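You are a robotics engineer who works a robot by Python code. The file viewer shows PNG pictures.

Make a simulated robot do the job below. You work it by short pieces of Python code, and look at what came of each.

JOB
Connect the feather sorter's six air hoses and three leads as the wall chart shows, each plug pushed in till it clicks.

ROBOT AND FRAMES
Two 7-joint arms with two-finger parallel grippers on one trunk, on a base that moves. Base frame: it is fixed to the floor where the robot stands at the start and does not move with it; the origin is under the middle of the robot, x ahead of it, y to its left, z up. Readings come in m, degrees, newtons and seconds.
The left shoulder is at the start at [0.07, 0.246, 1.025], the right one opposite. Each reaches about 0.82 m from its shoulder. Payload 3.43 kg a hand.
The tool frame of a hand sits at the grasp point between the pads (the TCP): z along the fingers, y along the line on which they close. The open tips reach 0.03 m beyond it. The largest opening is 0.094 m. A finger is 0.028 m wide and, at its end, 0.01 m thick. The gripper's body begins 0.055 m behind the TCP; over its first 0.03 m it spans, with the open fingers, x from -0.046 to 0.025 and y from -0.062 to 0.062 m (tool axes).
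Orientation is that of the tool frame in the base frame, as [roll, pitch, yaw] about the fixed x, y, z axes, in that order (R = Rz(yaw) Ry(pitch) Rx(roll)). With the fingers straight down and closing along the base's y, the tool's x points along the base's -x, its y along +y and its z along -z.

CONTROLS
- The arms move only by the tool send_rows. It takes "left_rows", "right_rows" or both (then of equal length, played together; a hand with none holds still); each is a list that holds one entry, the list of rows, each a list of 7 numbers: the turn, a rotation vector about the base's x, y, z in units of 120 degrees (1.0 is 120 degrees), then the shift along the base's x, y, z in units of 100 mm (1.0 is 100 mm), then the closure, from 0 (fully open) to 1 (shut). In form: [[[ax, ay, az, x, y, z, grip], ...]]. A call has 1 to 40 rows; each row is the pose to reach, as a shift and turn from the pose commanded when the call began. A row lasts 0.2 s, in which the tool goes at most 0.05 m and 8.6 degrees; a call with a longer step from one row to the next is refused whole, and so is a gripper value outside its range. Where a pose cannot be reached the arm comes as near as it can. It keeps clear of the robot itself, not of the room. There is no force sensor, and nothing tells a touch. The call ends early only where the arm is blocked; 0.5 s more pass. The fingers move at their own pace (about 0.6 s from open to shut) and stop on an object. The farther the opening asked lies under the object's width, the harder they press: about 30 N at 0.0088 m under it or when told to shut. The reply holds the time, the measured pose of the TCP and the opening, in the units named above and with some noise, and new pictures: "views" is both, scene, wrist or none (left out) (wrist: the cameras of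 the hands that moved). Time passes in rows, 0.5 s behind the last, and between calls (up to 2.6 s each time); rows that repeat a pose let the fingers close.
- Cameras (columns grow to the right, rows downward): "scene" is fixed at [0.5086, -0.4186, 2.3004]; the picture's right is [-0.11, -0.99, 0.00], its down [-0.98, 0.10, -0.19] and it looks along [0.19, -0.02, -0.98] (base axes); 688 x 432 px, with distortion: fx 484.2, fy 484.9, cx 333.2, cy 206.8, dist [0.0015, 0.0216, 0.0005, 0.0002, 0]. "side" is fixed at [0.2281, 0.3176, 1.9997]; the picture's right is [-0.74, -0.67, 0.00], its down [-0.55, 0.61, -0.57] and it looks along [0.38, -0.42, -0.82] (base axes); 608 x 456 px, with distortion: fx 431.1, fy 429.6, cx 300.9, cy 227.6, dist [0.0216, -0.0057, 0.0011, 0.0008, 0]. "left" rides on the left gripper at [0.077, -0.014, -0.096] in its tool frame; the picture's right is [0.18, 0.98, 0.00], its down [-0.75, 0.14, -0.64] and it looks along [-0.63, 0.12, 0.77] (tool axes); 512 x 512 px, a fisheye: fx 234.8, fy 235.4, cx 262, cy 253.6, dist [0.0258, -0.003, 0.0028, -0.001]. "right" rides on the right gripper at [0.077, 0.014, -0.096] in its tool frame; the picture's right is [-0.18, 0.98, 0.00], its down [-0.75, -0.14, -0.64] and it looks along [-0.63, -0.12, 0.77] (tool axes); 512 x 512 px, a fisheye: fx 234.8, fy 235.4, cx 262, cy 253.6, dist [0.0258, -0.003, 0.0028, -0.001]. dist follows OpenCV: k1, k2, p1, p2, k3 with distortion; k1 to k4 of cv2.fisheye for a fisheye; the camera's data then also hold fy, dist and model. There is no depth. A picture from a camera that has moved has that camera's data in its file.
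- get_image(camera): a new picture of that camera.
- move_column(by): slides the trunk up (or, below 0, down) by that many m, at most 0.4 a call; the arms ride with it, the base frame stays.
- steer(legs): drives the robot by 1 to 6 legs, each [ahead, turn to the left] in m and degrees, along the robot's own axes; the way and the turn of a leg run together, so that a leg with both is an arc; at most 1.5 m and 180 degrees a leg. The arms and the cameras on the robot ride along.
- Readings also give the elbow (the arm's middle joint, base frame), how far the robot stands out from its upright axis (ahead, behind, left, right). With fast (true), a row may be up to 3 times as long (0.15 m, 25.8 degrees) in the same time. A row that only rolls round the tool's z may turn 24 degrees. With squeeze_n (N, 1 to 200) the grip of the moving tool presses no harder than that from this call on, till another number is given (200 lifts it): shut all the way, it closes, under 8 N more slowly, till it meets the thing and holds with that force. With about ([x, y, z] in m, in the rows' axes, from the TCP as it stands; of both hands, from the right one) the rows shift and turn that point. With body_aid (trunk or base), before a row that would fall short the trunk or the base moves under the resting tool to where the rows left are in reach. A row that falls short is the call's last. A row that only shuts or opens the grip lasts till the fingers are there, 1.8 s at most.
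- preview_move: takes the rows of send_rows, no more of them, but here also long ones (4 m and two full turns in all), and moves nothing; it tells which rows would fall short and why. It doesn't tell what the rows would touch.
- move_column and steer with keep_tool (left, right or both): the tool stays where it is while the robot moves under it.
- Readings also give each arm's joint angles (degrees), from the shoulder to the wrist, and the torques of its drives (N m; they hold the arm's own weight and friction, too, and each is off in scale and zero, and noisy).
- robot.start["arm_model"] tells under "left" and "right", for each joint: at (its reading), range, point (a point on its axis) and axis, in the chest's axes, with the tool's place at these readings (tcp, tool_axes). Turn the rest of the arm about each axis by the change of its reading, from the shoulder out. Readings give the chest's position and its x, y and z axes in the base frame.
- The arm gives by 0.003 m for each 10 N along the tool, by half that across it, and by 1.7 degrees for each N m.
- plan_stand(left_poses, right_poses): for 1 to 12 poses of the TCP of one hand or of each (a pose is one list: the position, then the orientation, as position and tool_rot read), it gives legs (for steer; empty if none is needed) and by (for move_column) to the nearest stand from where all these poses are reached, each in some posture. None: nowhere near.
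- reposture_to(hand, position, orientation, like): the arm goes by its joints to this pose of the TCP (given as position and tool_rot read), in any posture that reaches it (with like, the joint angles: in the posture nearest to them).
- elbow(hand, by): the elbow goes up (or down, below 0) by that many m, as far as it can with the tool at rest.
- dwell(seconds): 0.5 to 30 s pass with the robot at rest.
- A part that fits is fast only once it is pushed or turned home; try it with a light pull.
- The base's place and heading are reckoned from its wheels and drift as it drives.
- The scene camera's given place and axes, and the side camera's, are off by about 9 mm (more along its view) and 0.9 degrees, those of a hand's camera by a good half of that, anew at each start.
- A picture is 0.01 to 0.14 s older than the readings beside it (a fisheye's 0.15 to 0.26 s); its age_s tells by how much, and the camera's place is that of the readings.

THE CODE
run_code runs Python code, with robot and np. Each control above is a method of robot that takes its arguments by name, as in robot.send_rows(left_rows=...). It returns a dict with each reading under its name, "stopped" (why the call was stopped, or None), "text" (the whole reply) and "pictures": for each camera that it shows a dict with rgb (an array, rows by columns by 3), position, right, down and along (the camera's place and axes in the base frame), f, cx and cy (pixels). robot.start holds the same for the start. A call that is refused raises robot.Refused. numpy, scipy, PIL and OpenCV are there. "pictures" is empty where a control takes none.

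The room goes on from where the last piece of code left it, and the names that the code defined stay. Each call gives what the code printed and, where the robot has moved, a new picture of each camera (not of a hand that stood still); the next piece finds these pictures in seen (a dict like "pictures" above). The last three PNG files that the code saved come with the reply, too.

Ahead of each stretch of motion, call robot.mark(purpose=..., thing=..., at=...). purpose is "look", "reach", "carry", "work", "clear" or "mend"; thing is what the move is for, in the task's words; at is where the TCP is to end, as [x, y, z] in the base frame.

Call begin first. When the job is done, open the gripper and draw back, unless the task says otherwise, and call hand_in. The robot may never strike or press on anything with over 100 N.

Request:
begin()

```text
The code runs in /workdir/runs/start0.
t: 0.0
left_position: [0.5062, 0.2308, 1.2555]
left_tool_rot: [-180.0, 0.0, 180.0]
left_grip_width: 0.0939
left_joint angles: [155.0, 4.8, 15.8, 40.8, 54.1, -155.1, 73.4]
left_joint torques: [12.62, 0.77, 1.53, -6.09, -0.01, -0.05, 0.03]
left_elbow: [0.2159, 0.2593, 1.276]
right_position: [0.3701, -0.2071, 1.237]
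right_tool_rot: [-180.0, 0.0, -180.0]
right_grip_width: 0.0941
right_joint angles: [169.6, 33.7, 51.8, 84.4, 29.7, -149.2, 101.6]
right_joint torques: [8.64, -2.05, 4.58, -6.17, 0.08, 0.08, -0.02]
right_elbow: [0.1328, -0.3901, 1.2736]
trunk travel left (down, up): [-0.605, 0.235]
robot x, y, heading: [-0.0001, -0.0032, -0.1]
stands out: [0.561, 0.272, 0.323, 0.468]
chest position: [-0.0, -0.0007, 1.0256]
chest axes: [[1.0, 0.0, -0.0001], [0.0, 1.0, 0.0], [0.0001, 0.0, 1.0]]
at 0 s; pictures: scene, right, left, side
```

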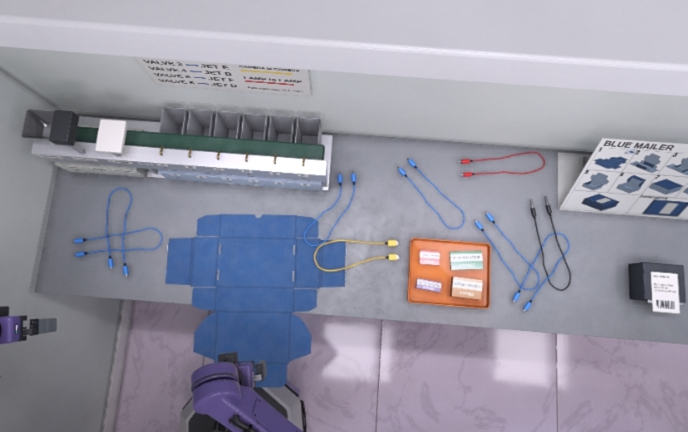

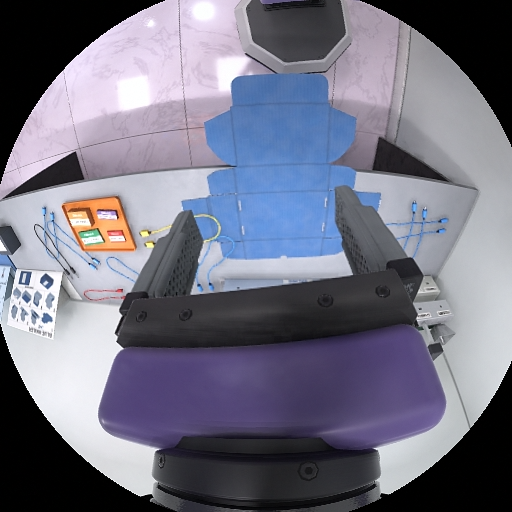

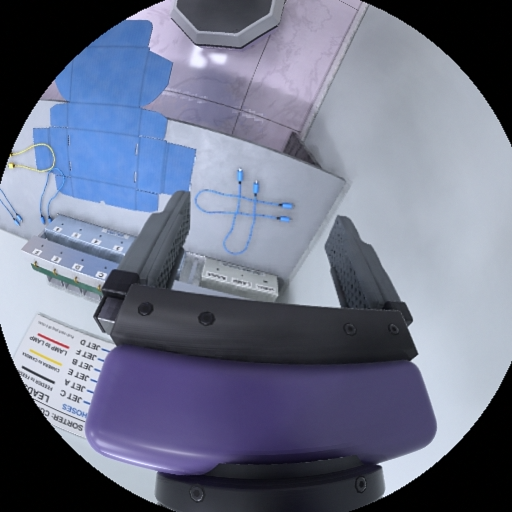

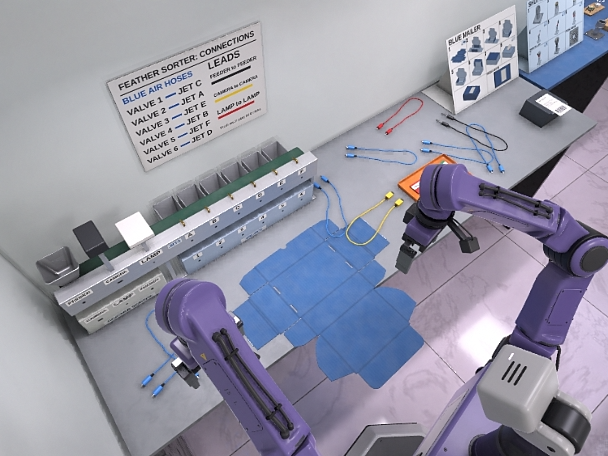

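```python
from PIL import Image
import cv2, json
S=robot.start
print(S.keys())
print(S['text'])
print(json.dumps(S['arm_model'],default=str))
for k,p in S['pictures'].items():
    print(k,{a:(b if a!='rgb' else b.shape) for a,b in p.items()})
def crop(img,x0,y0,x1,y1,s,name):
    im=Image.fromarray(img[y0:y1,x0:x1]).resize((int((x1-x0)*s),int((y1-y0)*s)),Image.LANCZOS)
    im.save(name)
P=S['pictures']
crop(P['side']['rgb'],90,10,290,190,6,'a.png')
crop(P['side']['rgb'],30,130,340,350,5,'b.png')
crop(P['scene']['rgb'],0,40,688,340,2.5,'c.png')
```

```text
dict_keys(['stopped', 'text', 't', 'left_position', 'left_tool_rot', 'left_grip_width', 'left_joint angles', 'left_joint torques', 'left_elbow', 'right_position', 'right_tool_rot', 'right_grip_width', 'right_joint angles', 'right_joint torques', 'right_elbow', 'trunk travel left (down, up)', 'robot x, y, heading', 'stands out', 'chest position', 'chest axes', 'pictures', 'arm_model'])
t: 0.0
left_position: [0.5062, 0.2308, 1.2555]
left_tool_rot: [-180.0, 0.0, 180.0]
left_grip_width: 0.0939
left_joint angles: [155.0, 4.8, 15.8, 40.8, 54.1, -155.1, 73.4]
left_joint torques: [12.62, 0.77, 1.53, -6.09, -0.01, -0.05, 0.03]
left_elbow: [0.2159, 0.2593, 1.276]
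right_position: [0.3701, -0.2071, 1.237]
right_tool_rot: [-180.0, 0.0, -180.0]
right_grip_width: 0.0941
right_joint angles: [169.6, 33.7, 51.8, 84.4, 29.7, -149.2, 101.6]
right_joint torques: [8.64, -2.05, 4.58, -6.17, 0.08, 0.08, -0.02]
right_elbow: [0.1328, -0.3901, 1.2736]
trunk travel left (down, up): [-0.605, 0.235]
robot x, y, heading: [-0.0001, -0.0032, -0.1]
stands out: [0.561, 0.272, 0.323, 0.468]
chest position: [-0.0, -0.0007, 1.0256]
chest axes: [[1.0, 0.0, -0.0001], [0.0, 1.0, 0.0], [0.0001, 0.0, 1.0]]
{"left": {"at": [154.96, 4.84, 15.81, 40.81, 54.08, -155.12, 73.38], "range": [[-66.0, 170.0], [-23.0, 147.0], [-147.0, 147.0], [2.0, 144.0], [-164.0, 164.0], [-164.0, 164.0], [-172.0, 172.0]], "point": [[0.0699, 0.1771, 0.0001], [0.0699, 0.2463, 0.0001], [0.1065, 0.2536, 0.0785], [0.2181, 0.2627, 0.25], [0.3023, 0.2583, 0.3223], [0.5059, 0.2324, 0.4203], [0.506, 0.2324, 0.3653]], "axis": [[0.0, -1.0, 0.0], [-0.9061, 0.0, 0.4231], [-0.4216, -0.0844, -0.9028], [0.2126, 0.9587, -0.1889], [-0.8952, 0.1136, -0.4308], [-0.8304, -0.2474, 0.4993], [-0.0009, -0.0004, 1.0]], "slides": [false, false, false, false, false, false, false], "tcp": [0.5061, 0.2325, 0.2303], "tool_axes": [[-1.0, 0.0006, -0.0009], [0.0006, 1.0, 0.0004], [0.0009, 0.0004, -1.0]]}, "right": {"at": [169.6, 33.72, 51.76, 84.43, 29.7, -149.22, 101.61], "range": [[-66.0, 170.0], [-23.0, 147.0], [-147.0, 147.0], [2.0, 144.0], [-164.0, 164.0], [-164.0, 164.0], [-172.0, 172.0]], "point": [[0.0699, -0.177, 0.0001], [0.0699, -0.2463, 0.0001], [0.0829, -0.2945, 0.0711], [0.1337, -0.3876, 0.2464], [0.211, -0.342, 0.3119], [0.3699, -0.2064, 0.4018], [0.3699, -0.2063, 0.3468]], "axis": [[0.0, -1.0, 0.0], [0.9836, 0.0, -0.1804], [0.1501, -0.5551, 0.8182], [-0.7106, 0.5148, 0.4796], [0.6988, 0.5964, 0.3951], [0.8485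, 0.1752, -0.4993], [0.0009, 0.0006, -1.0]], "slides": [false, false, false, false, false, false, false], "tcp": [0.3701, -0.2063, 0.2118], "tool_axes": [[-1.0, -0.0007, -0.0009], [-0.0007, 1.0, 0.0006], [0.0009, 0.0006, -1.0]]}}
scene {'position': array([ 0.5086, -0.4186,  2.3004]), 'right': array([-0.1062, -0.9943,  0.    ]), 'down': array([-0.976 ,  0.1042, -0.1912]), 'along': array([ 0.1902, -0.0203, -0.9815]), 'f': 484.2, 'cx': 333.2, 'cy': 206.8, 'fy': 484.9, 'dist': array([0.0015, 0.0216, 0.0005, 0.0002, 0.    ]), 'model': 'radial', 'age_s': 0.096, 'rgb': (432, 688, 3)}
right {'position': array([ 0.2938, -0.1904,  1.3329]), 'right': array([0.1835, 0.983 , 0.0022]), 'down': array([ 0.7534, -0.142 ,  0.642 ]), 'along': array([ 0.6314, -0.1161, -0.7667]), 'f': 234.8, 'cx': 262.0, 'cy': 253.6, 'fy': 235.4, 'dist': array([ 0.0258, -0.003 ,  0.0028, -0.001 ]), 'model': 'fisheye', 'age_s': 0.247, 'rgb': (512, 512, 3)}
left {'position': array([0.4308, 0.2173, 1.3514]), 'right': array([-0.1839,  0.9829, -0.    ]), 'down': array([0.7536, 0.1409, 0.6421]), 'along': array([ 0.6311,  0.1181, -0.7667]), 'f': 234.8, 'cx': 262.0, 'cy': 253.6, 'fy': 235.4, 'dist': array([ 0.0258, -0.003 ,  0.0028, -0.001 ]), 'model': 'fisheye', 'age_s': 0.242, 'rgb': (512, 512, 3)}
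side {'position': array([0.2281, 0.3176, 1.9997]), 'right': array([-0.7401, -0.6725,  0.    ]), 'down': array([-0.5527,  0.6082, -0.5698]), 'along': array([ 0.3832, -0.4217, -0.8218]), 'f': 431.1, 'cx': 300.9, 'cy': 227.6, 'fy': 429.6, 'dist': array([ 0.0216, -0.0057,  0.0011,  0.0008,  0.    ]), 'model': 'radial', 'age_s': 0.07, 'rgb': (456, 608, 3)}
at 0 s; pictures: a.png, b.png, c.png
```

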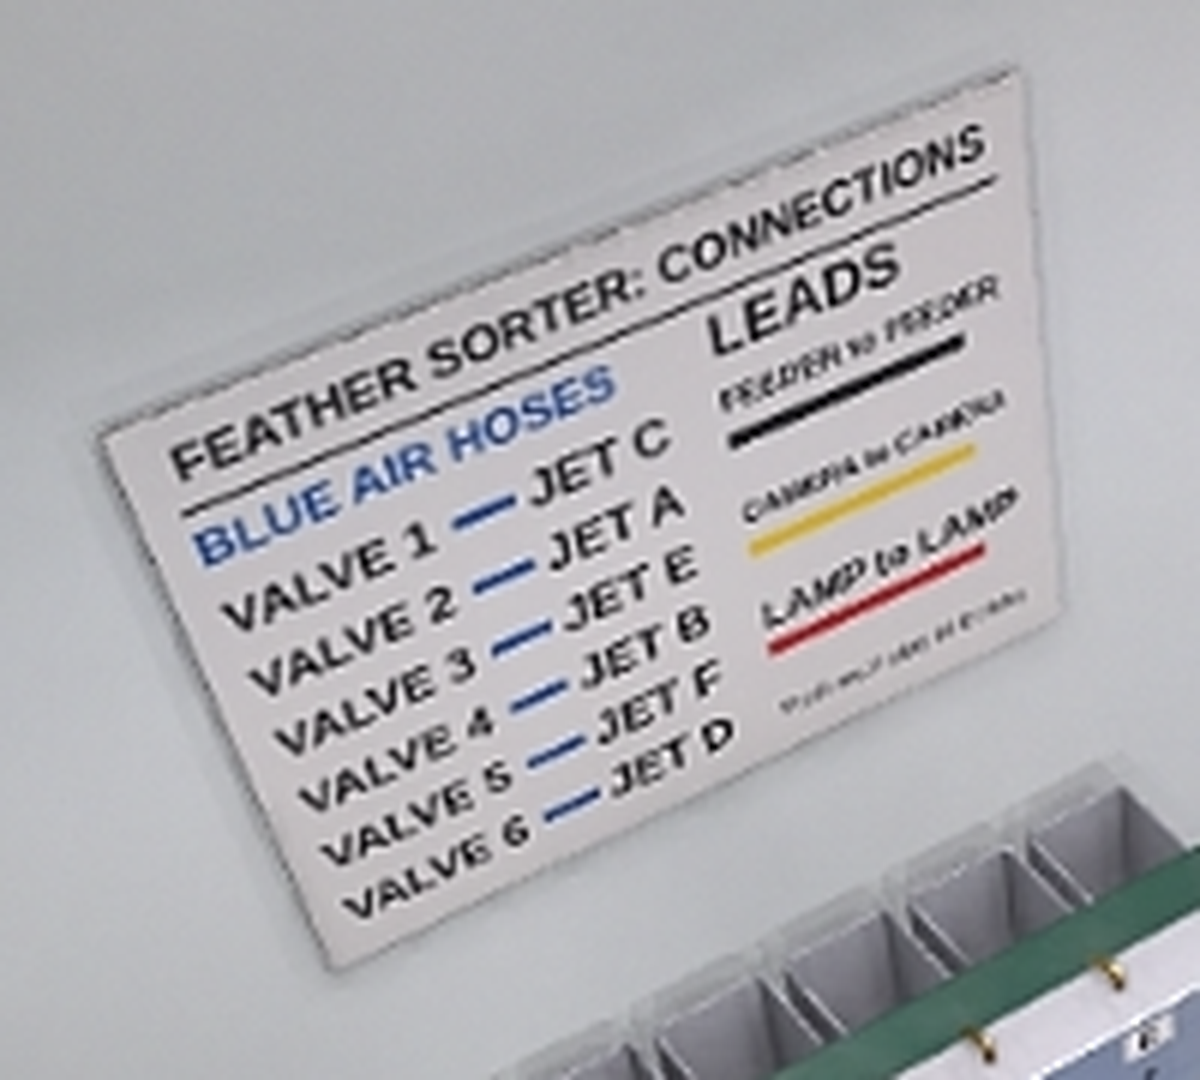

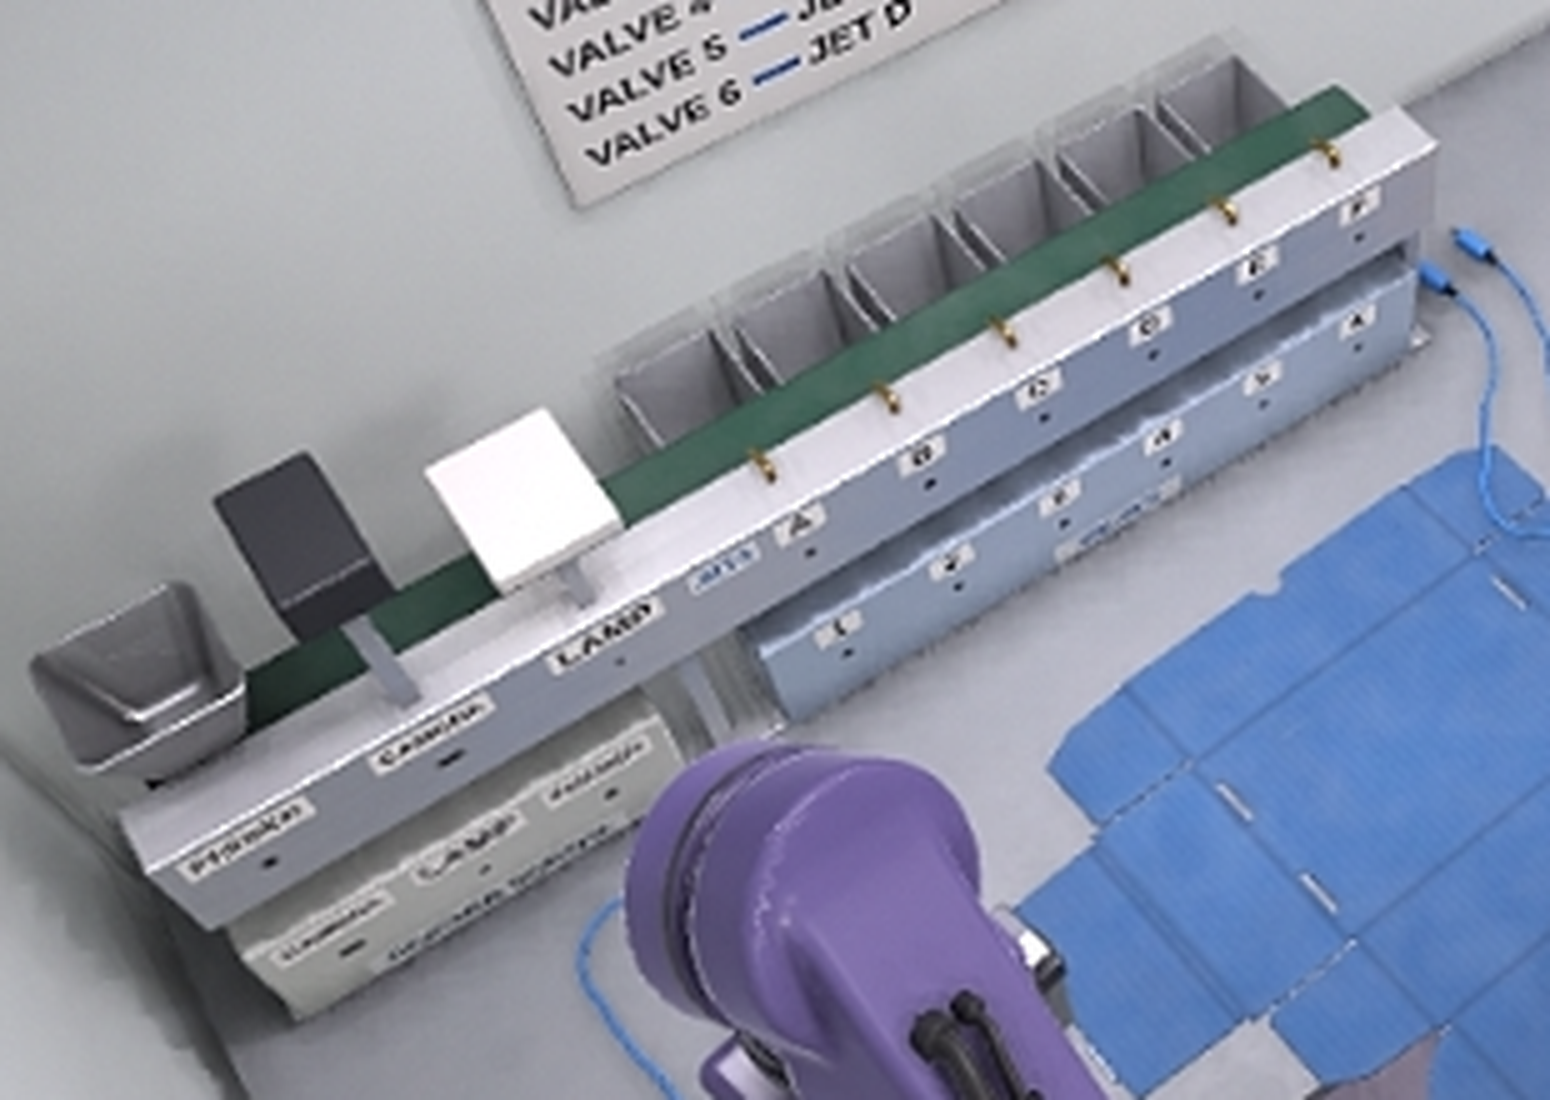

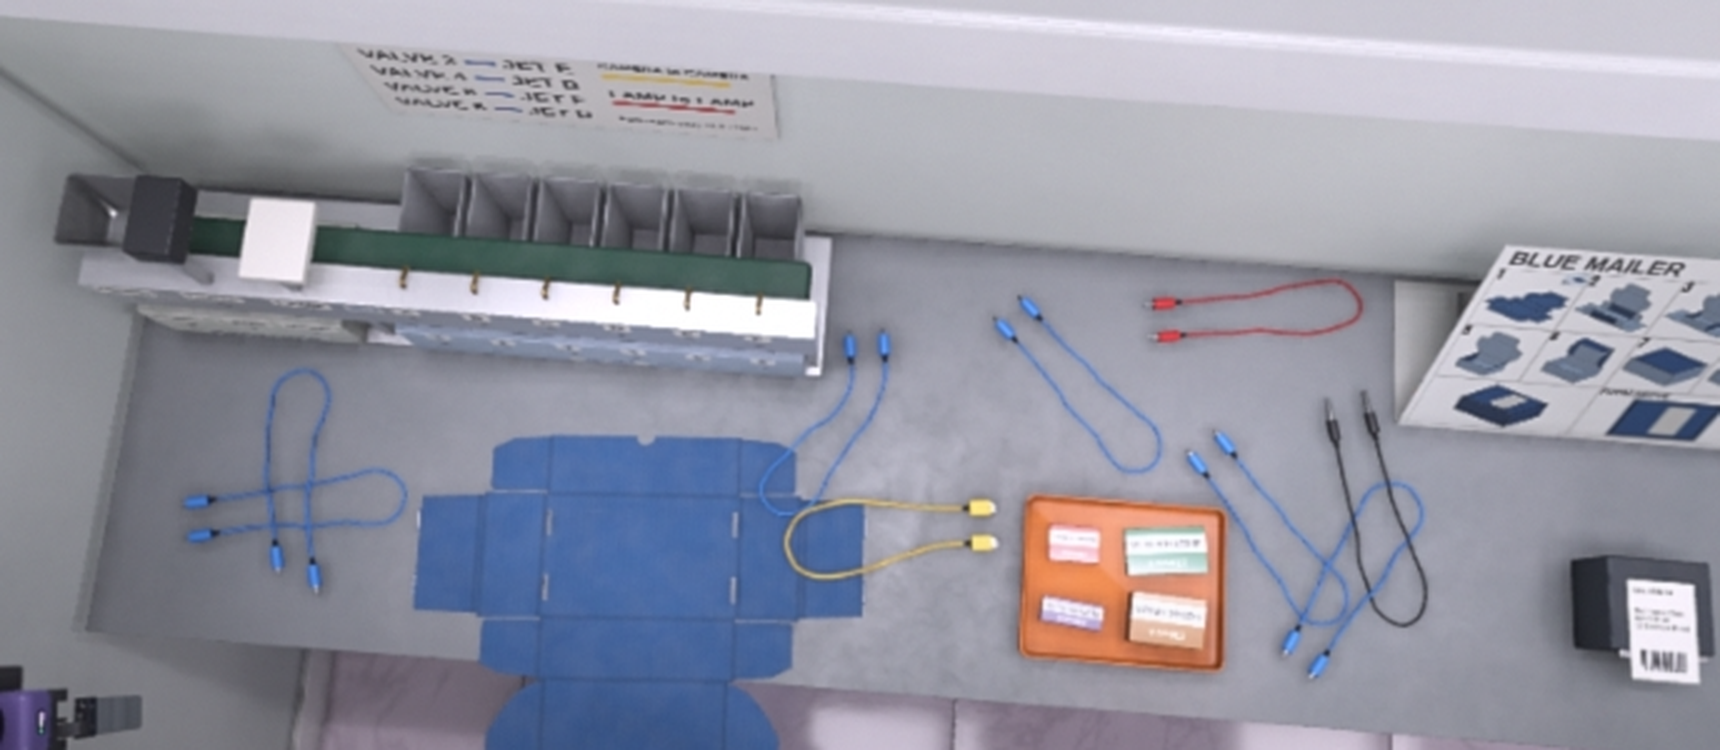

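```python
from scipy.spatial.transform import Rotation as Rot
from scipy.optimize import least_squares
from PIL import ImageDraw
import copy, time
def camR(c): 
    M=np.array([c['right'],c['down'],c['along']],float)
    u,s,vt=np.linalg.svd(M); return u@vt
def proj(c,X):
    X=np.atleast_2d(np.array(X,float)); Y=(X-c['position'])@camR(c).T
    d=c['dist']
    if c['model']=='fisheye':
        r=np.hypot(Y[:,0],Y[:,1]); th=np.arctan2(r,Y[:,2])
        td=th*(1+d[0]*th**2+d[1]*th**4+d[2]*th**6+d[3]*th**8)
        s=td/np.maximum(r,1e-12); x=Y[:,0]*s; y=Y[:,1]*s
    else:
        a=Y[:,0]/Y[:,2]; b=Y[:,1]/Y[:,2]; r2=a*a+b*b
        k=1+d[0]*r2+d[1]*r2**2+d[4]*r2**3
        x=a*k+2*d[2]*a*b+d[3]*(r2+2*a*a); y=b*k+d[2]*(r2+2*b*b)+2*d[3]*a*b
    return np.stack([c['f']*x+c['cx'],c['fy']*y+c['cy']],1)
def ray(c,uv):
    uv=np.atleast_2d(np.array(uv,float)); d=c['dist']
    x=(uv[:,0]-c['cx'])/c['f']; y=(uv[:,1]-c['cy'])/c['fy']
    if c['model']=='fisheye':
        td=np.hypot(x,y); th=td.copy()
        for i in range(20):
            f=th*(1+d[0]*th**2+d[1]*th**4+d[2]*th**6+d[3]*th**8)-td
            g=1+3*d[0]*th**2+5*d[1]*th**4+7*d[2]*th**6+9*d[3]*th**8
            th=th-f/g
        s=np.sin(th)/np.maximum(td,1e-12); D=np.stack([x*s,y*s,np.cos(th)],1)
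    else:
        a,b=x.copy(),y.copy()
        for i in range(20):
            r2=a*a+b*b; k=1+d[0]*r2+d[1]*r2**2+d[4]*r2**3
            a,b=(x-2*d[2]*a*b-d[3]*(r2+2*a*a))/k,(y-d[2]*(r2+2*b*b)-2*d[3]*a*b)/k
        D=np.stack([a,b,np.ones_like(a)],1); D/=np.linalg.norm(D,axis=1)[:,None]
    return D@camR(c)
def onz(c,uv,z):
    D=ray(c,uv); t=(z-c['position'][2])/D[:,2]; return c['position']+D*t[:,None]
def onplane(c,uv,p0,n):
    D=ray(c,uv); t=((np.array(p0)-c['position'])@n)/(D@n); return c['position']+D*t[:,None]
def tri(obs):
    A=np.zeros((3,3)); b=np.zeros(3)
    for c,uv in obs:
        d=ray(c,uv)[0]; M=np.eye(3)-np.outer(d,d); A+=M; b+=M@c['position']
    X=np.linalg.solve(A,b)
    return X,[np.round(proj(c,X)[0]-np.array(uv),1) for c,uv in obs]
def avg(cam,n=6):
    L=[robot.get_image(camera=cam) for i in range(n)]
    ps=[l['pictures'][cam] for l in L]
    c=dict(ps[-1]); c['rgb']=np.clip(np.mean([p['rgb'].astype(float) for p in ps],0)+.5,0,255).astype(np.uint8)
    for k in ['position','right','down','along']: c[k]=np.mean([p[k] for p in ps],0)
    c['reads']=L
    return c
def cropg(img,x0,y0,x1,y1,s,name,step=10,pts=None,gamma=1.0):
    a=img[y0:y1,x0:x1]
    if gamma!=1: a=(255*(a/255.)**gamma).astype(np.uint8)
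    im=Image.fromarray(a).resize((int((x1-x0)*s),int((y1-y0)*s)),Image.BICUBIC)
    d=ImageDraw.Draw(im)
    for x in range((x0+step-1)//step*step,x1,step):
        X=(x-x0+.5)*s; d.line([X,0,X,8],fill=(255,0,0)); d.text((X+2,8),str(x),fill=(255,0,0))
    for y in range((y0+step-1)//step*step,y1,step):
        Y=(y-y0+.5)*s; d.line([0,Y,8,Y],fill=(255,0,0)); d.text((10,Y-5),str(y),fill=(255,0,0))
    if pts is not None:
        for u,v in pts:
            X=(u-x0+.5)*s;Y=(v-y0+.5)*s
            d.line([X-5,Y,X+5,Y],fill=(0,255,0)); d.line([X,Y-5,X,Y+5],fill=(0,255,0))
    if name: im.save(name)
    return im
C0={k:avg(k,6) for k in ['scene','side','left','right']}
print(C0['left']['reads'][-1]['text'])
for k in C0: print(k,C0[k]['position'])
cropg(C0['scene']['rgb'],390,135,600,320,7,'a.png')
cropg(C0['scene']['rgb'],15,95,225,300,6,'b.png')
cropg(C0['side']['rgb'],300,85,520,260,7,'c.png')
```

```text
taken
scene [ 0.5086 -0.4186  2.3004]
side [0.2281 0.3176 1.9997]
left [0.4308 0.2173 1.3514]
right [ 0.2938 -0.1904  1.3329]
at 0 s; pictures: a.png, b.png, c.png
```

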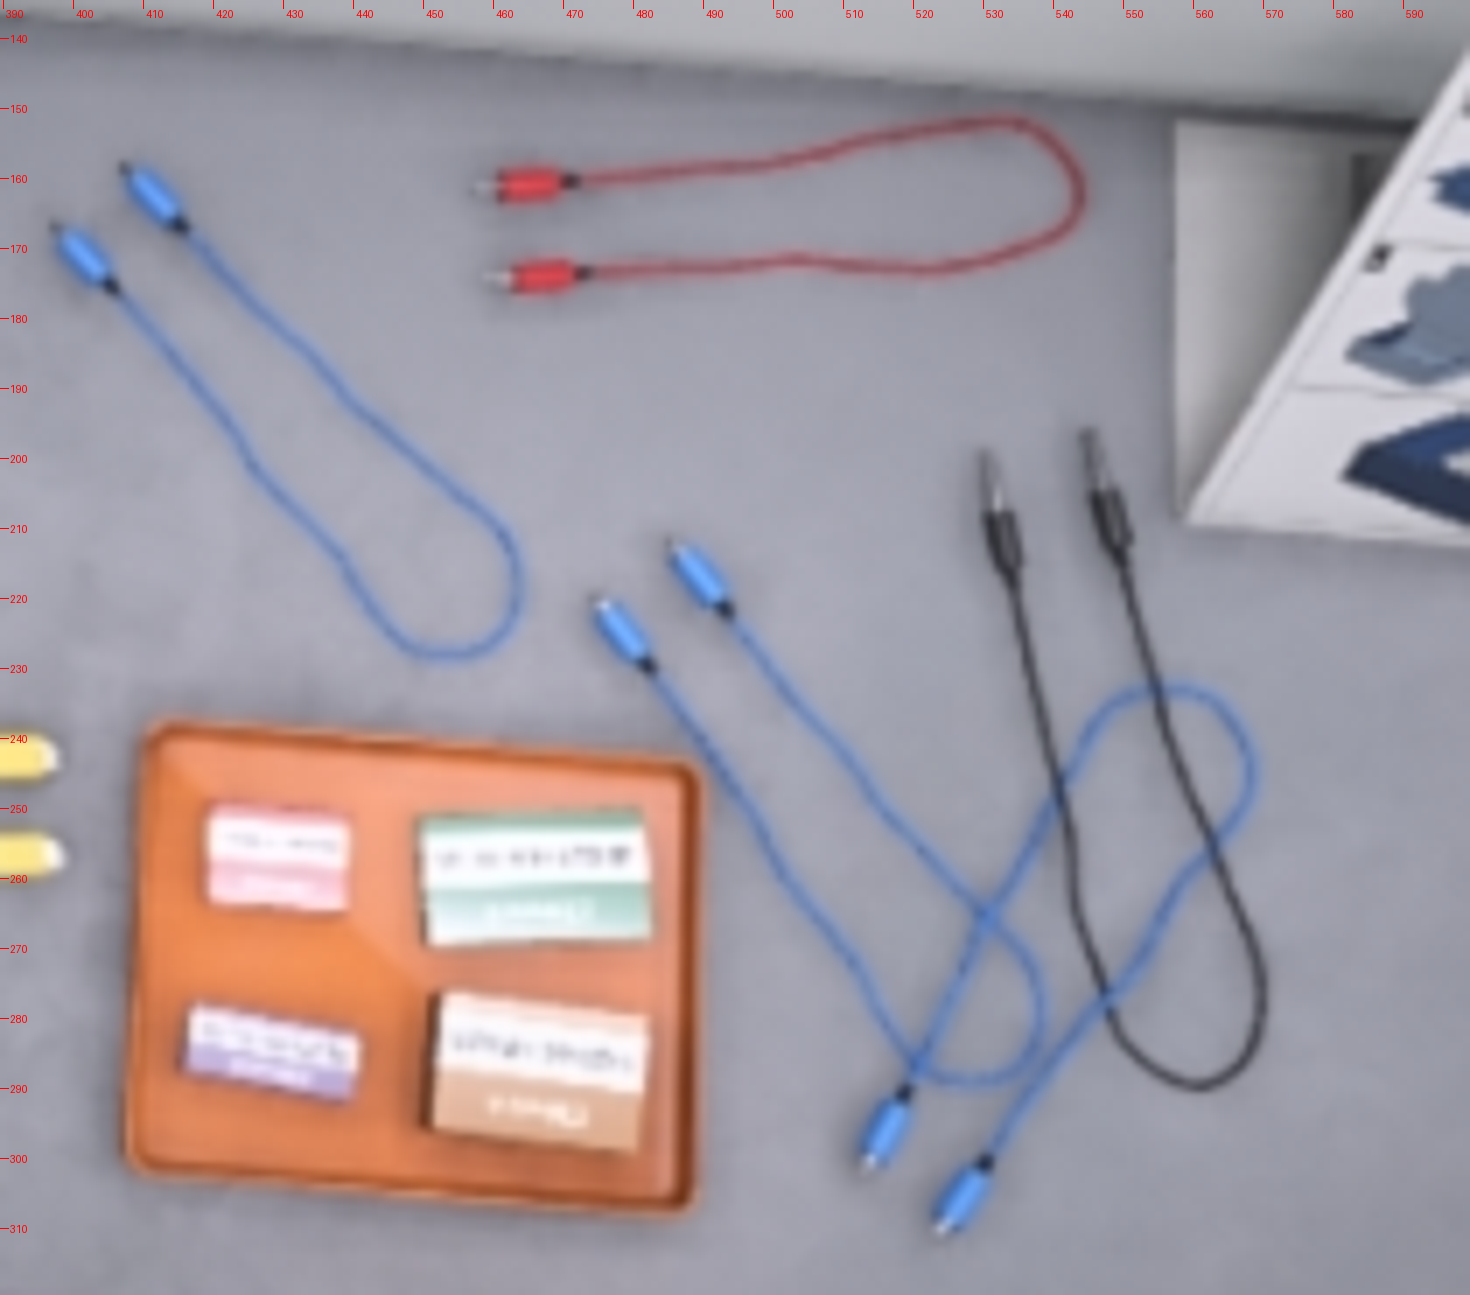

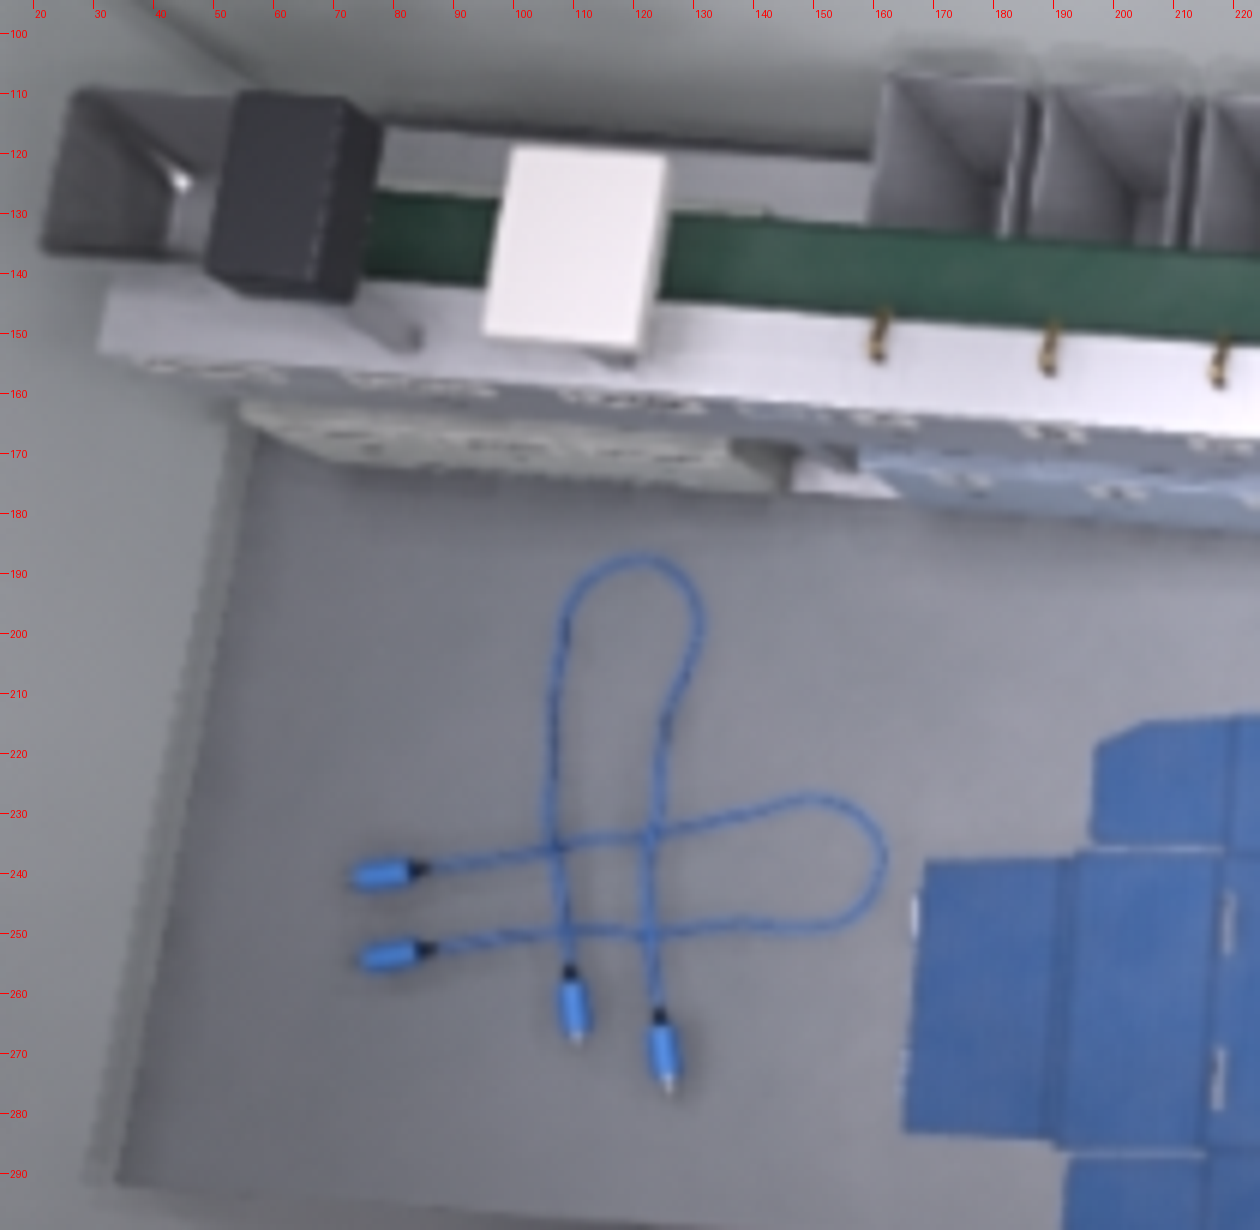

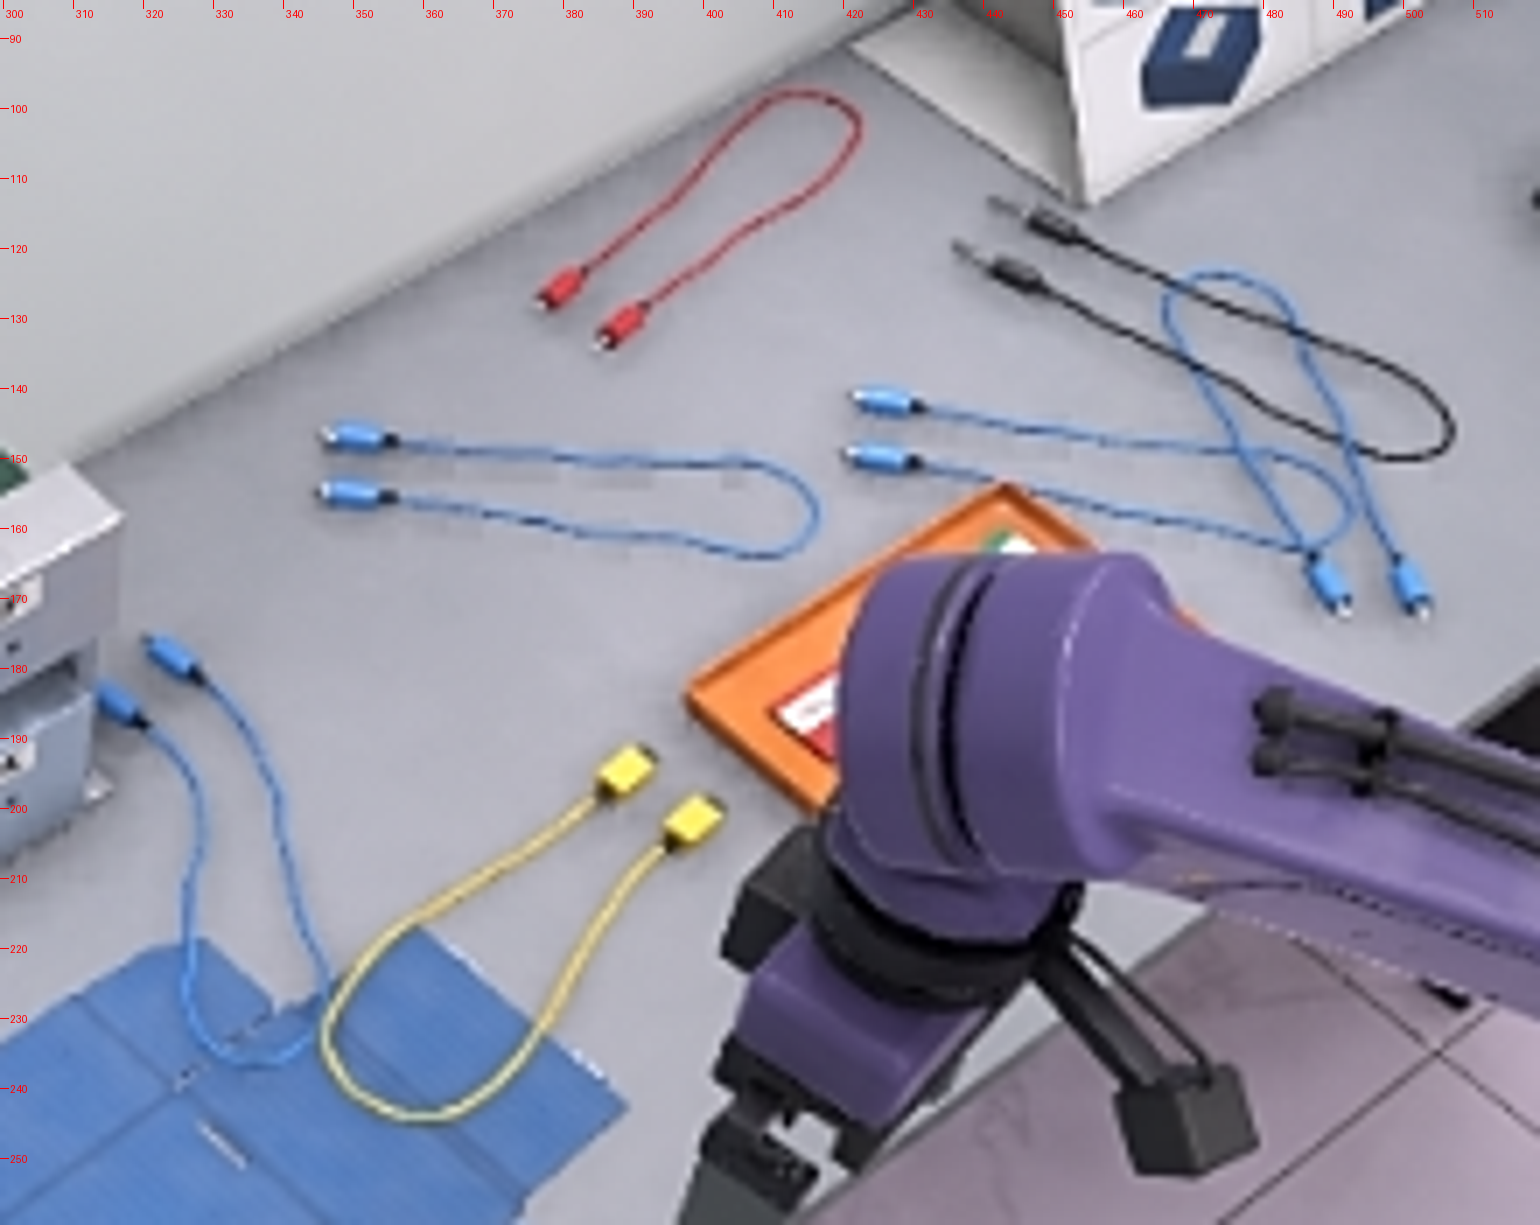

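```python
cropg(C0['left']['rgb'],0,120,310,330,5,'a.png')
cropg(C0['right']['rgb'],0,160,260,340,6,'b.png')
cropg(C0['scene']['rgb'],200,100,410,300,7,'c.png')
```

```text
at 0 s; pictures: a.png, b.png, c.png
```

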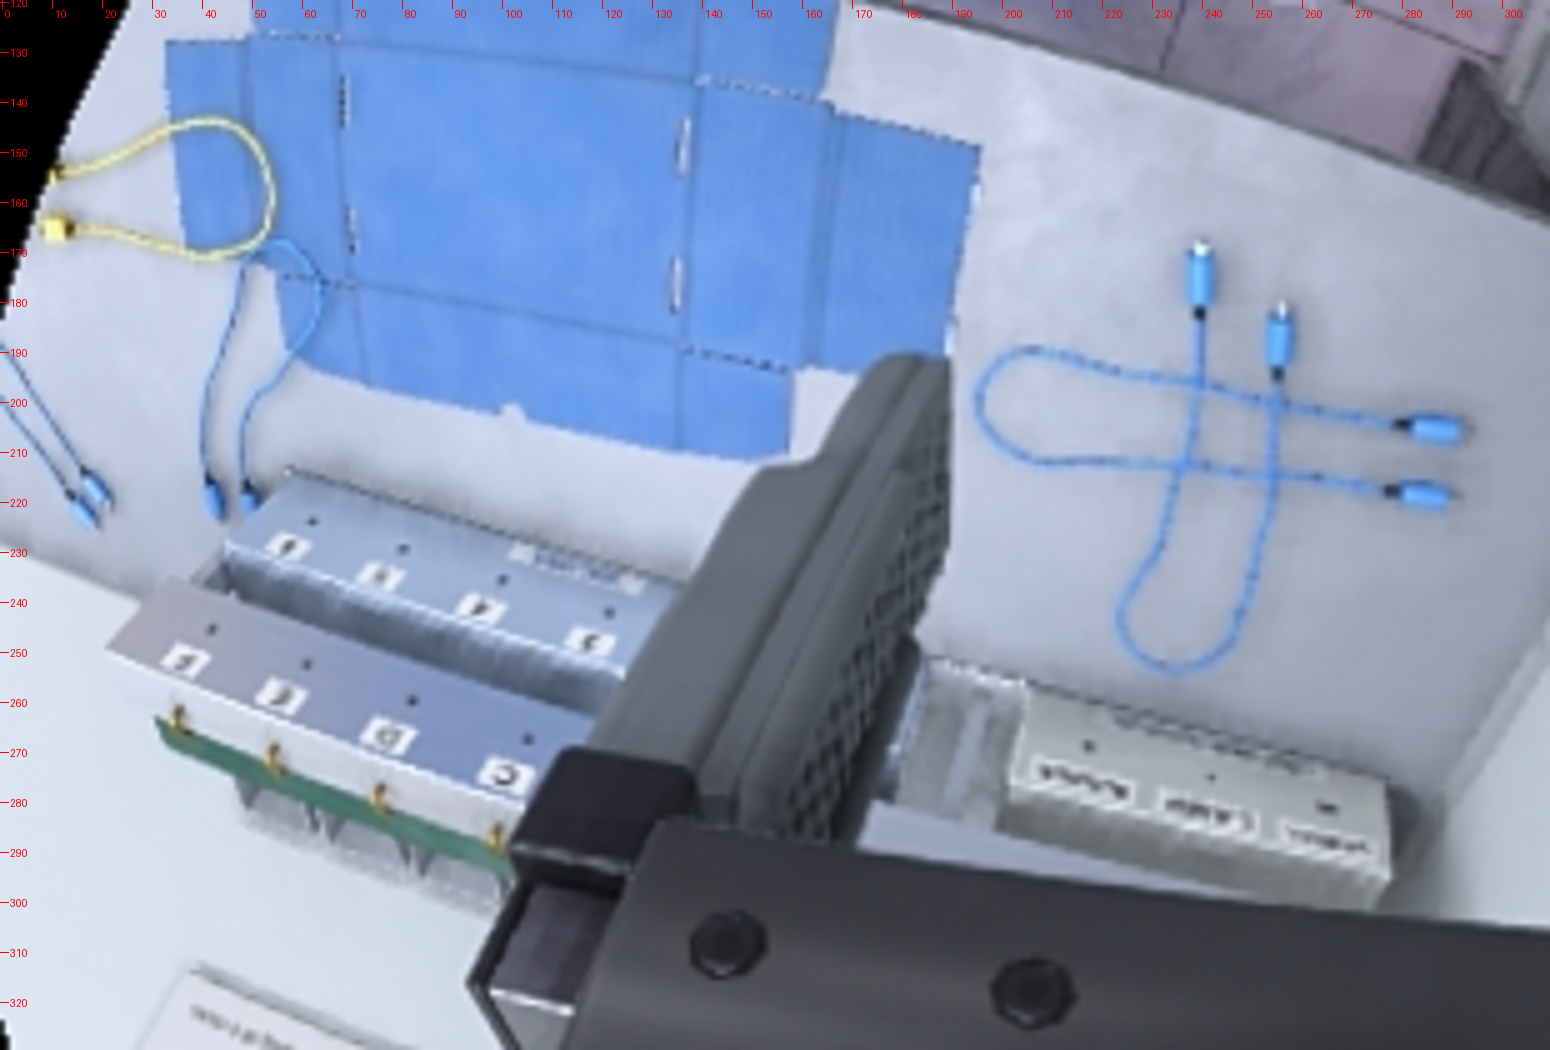

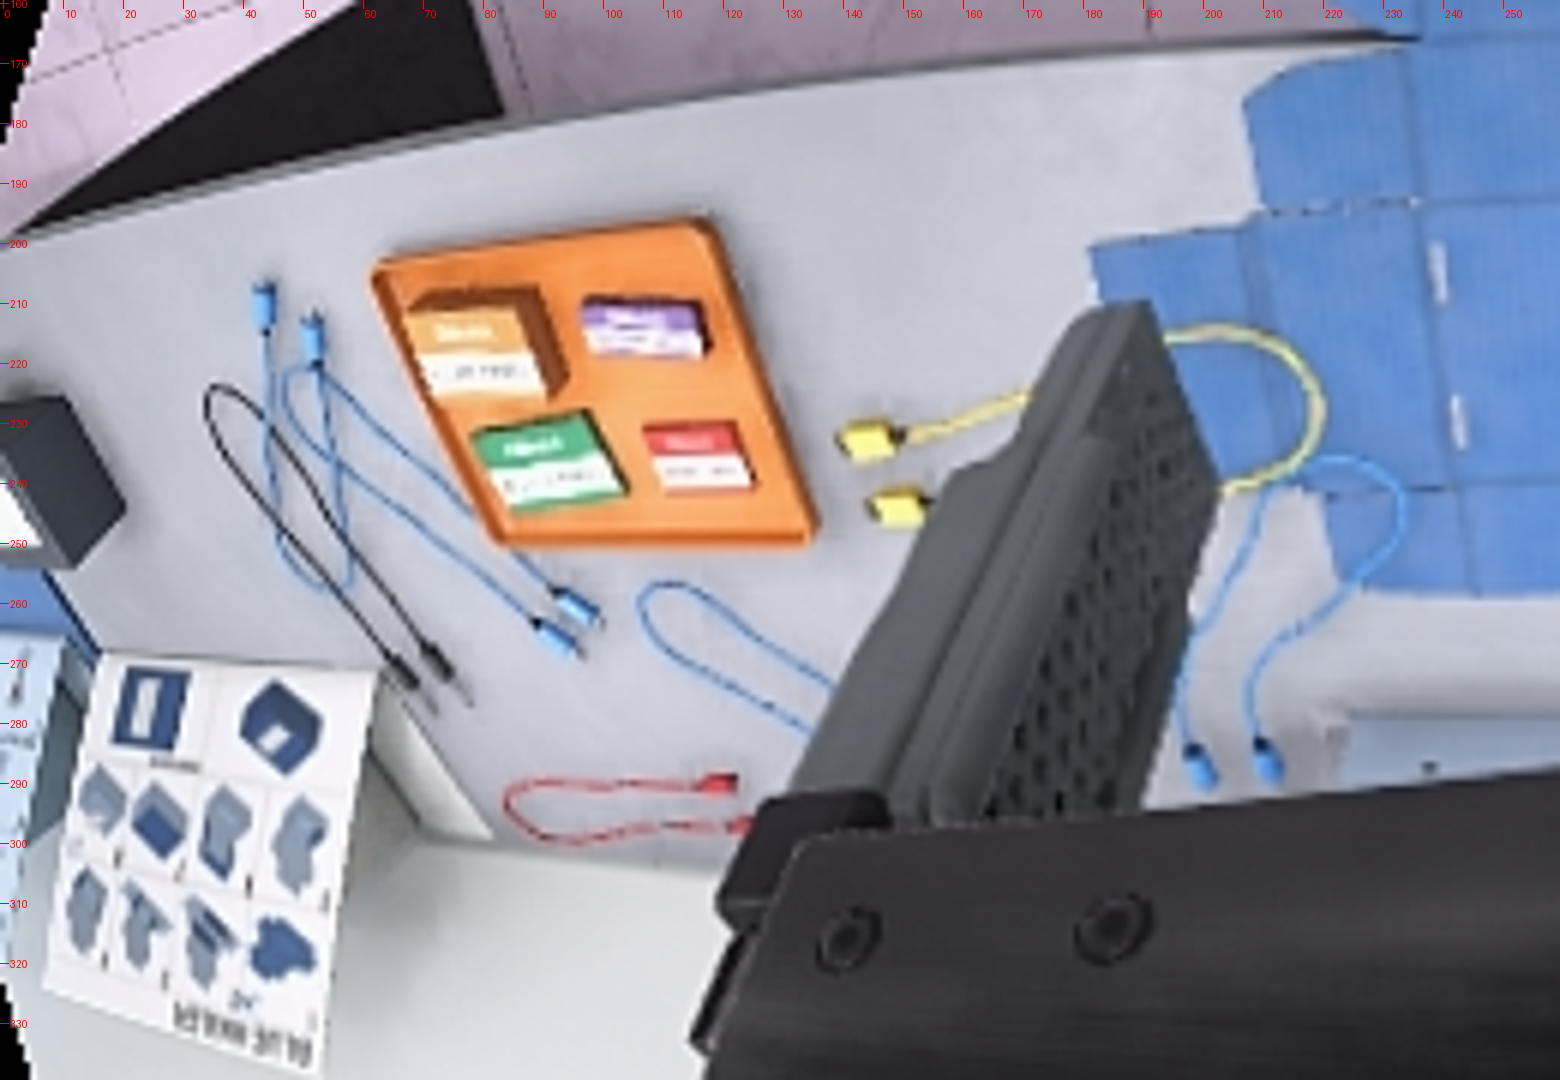

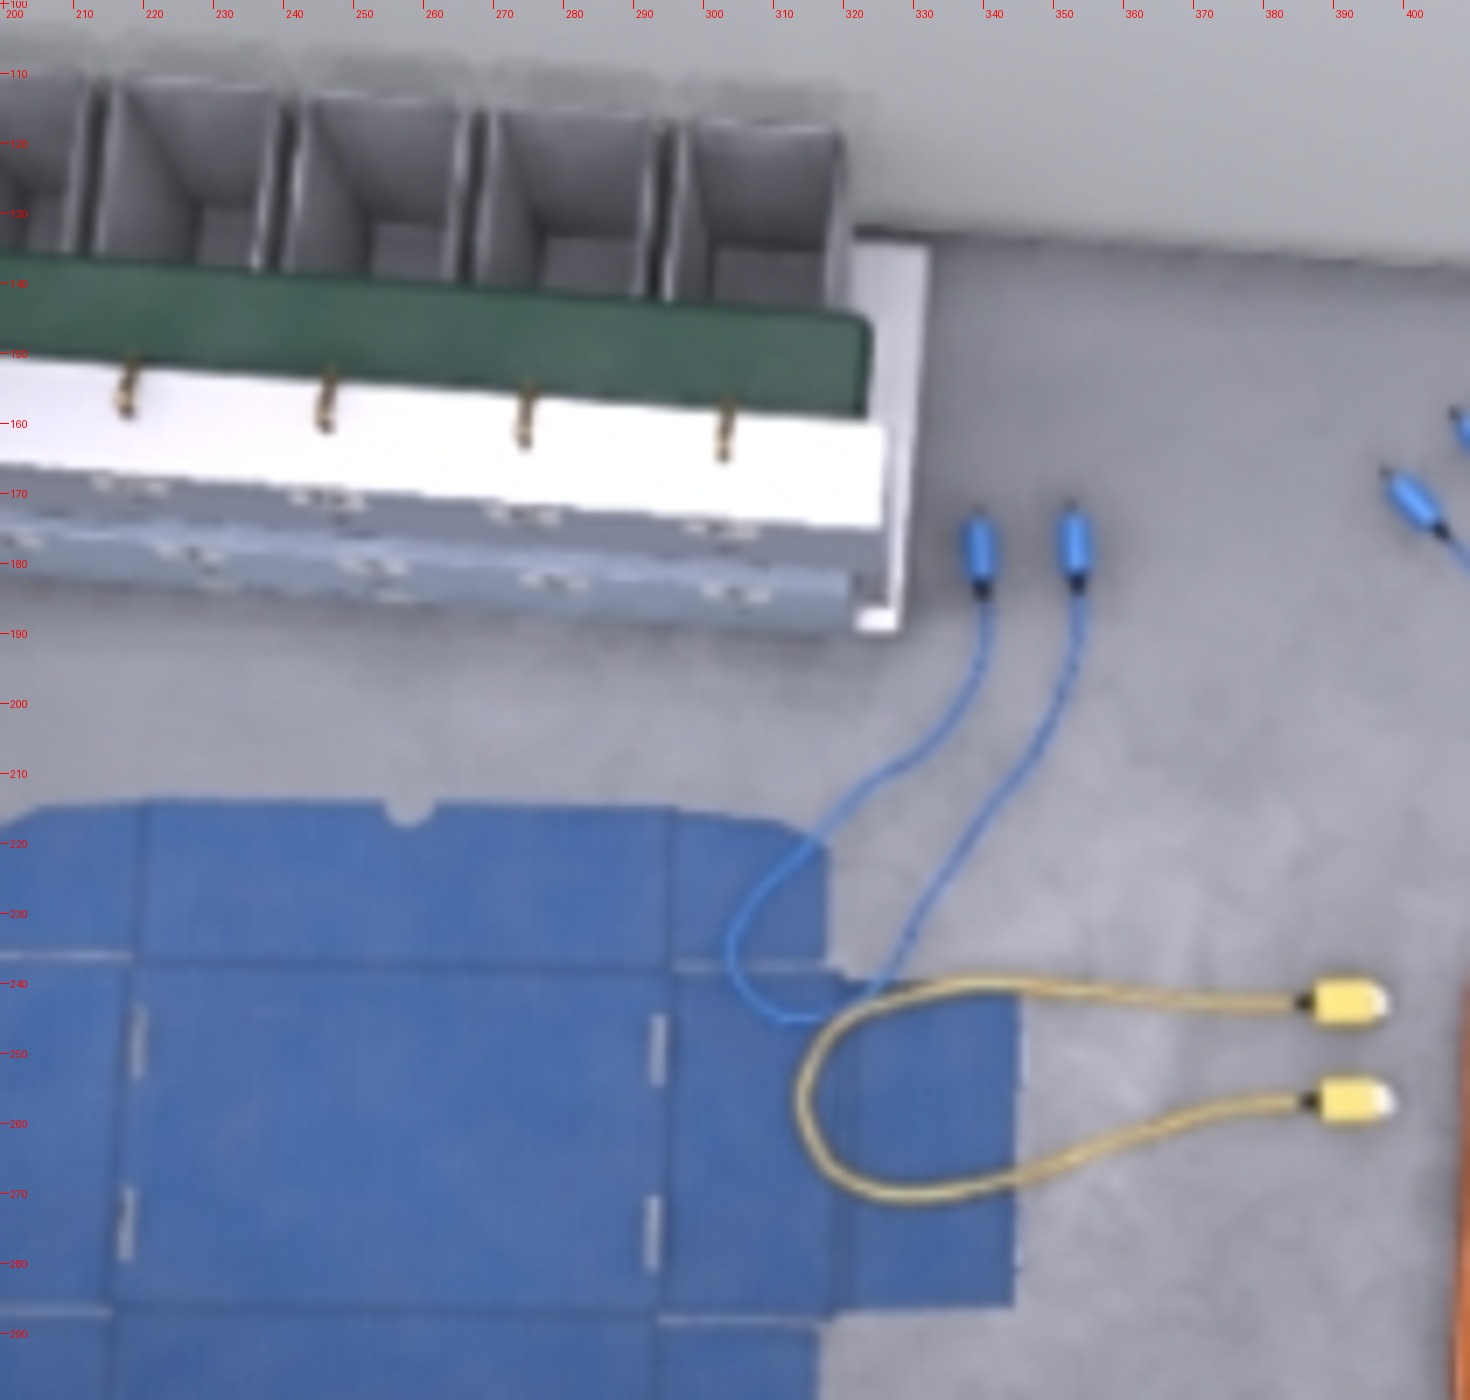

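```python
cropg(C0['side']['rgb'],170,140,330,285,9,'a.png')
cropg(C0['side']['rgb'],40,220,200,405,8,'b.png')
cropg(C0['right']['rgb'],340,160,500,370,7,'c.png')
```

```text
at 0 s; pictures: a.png, b.png, c.png
```

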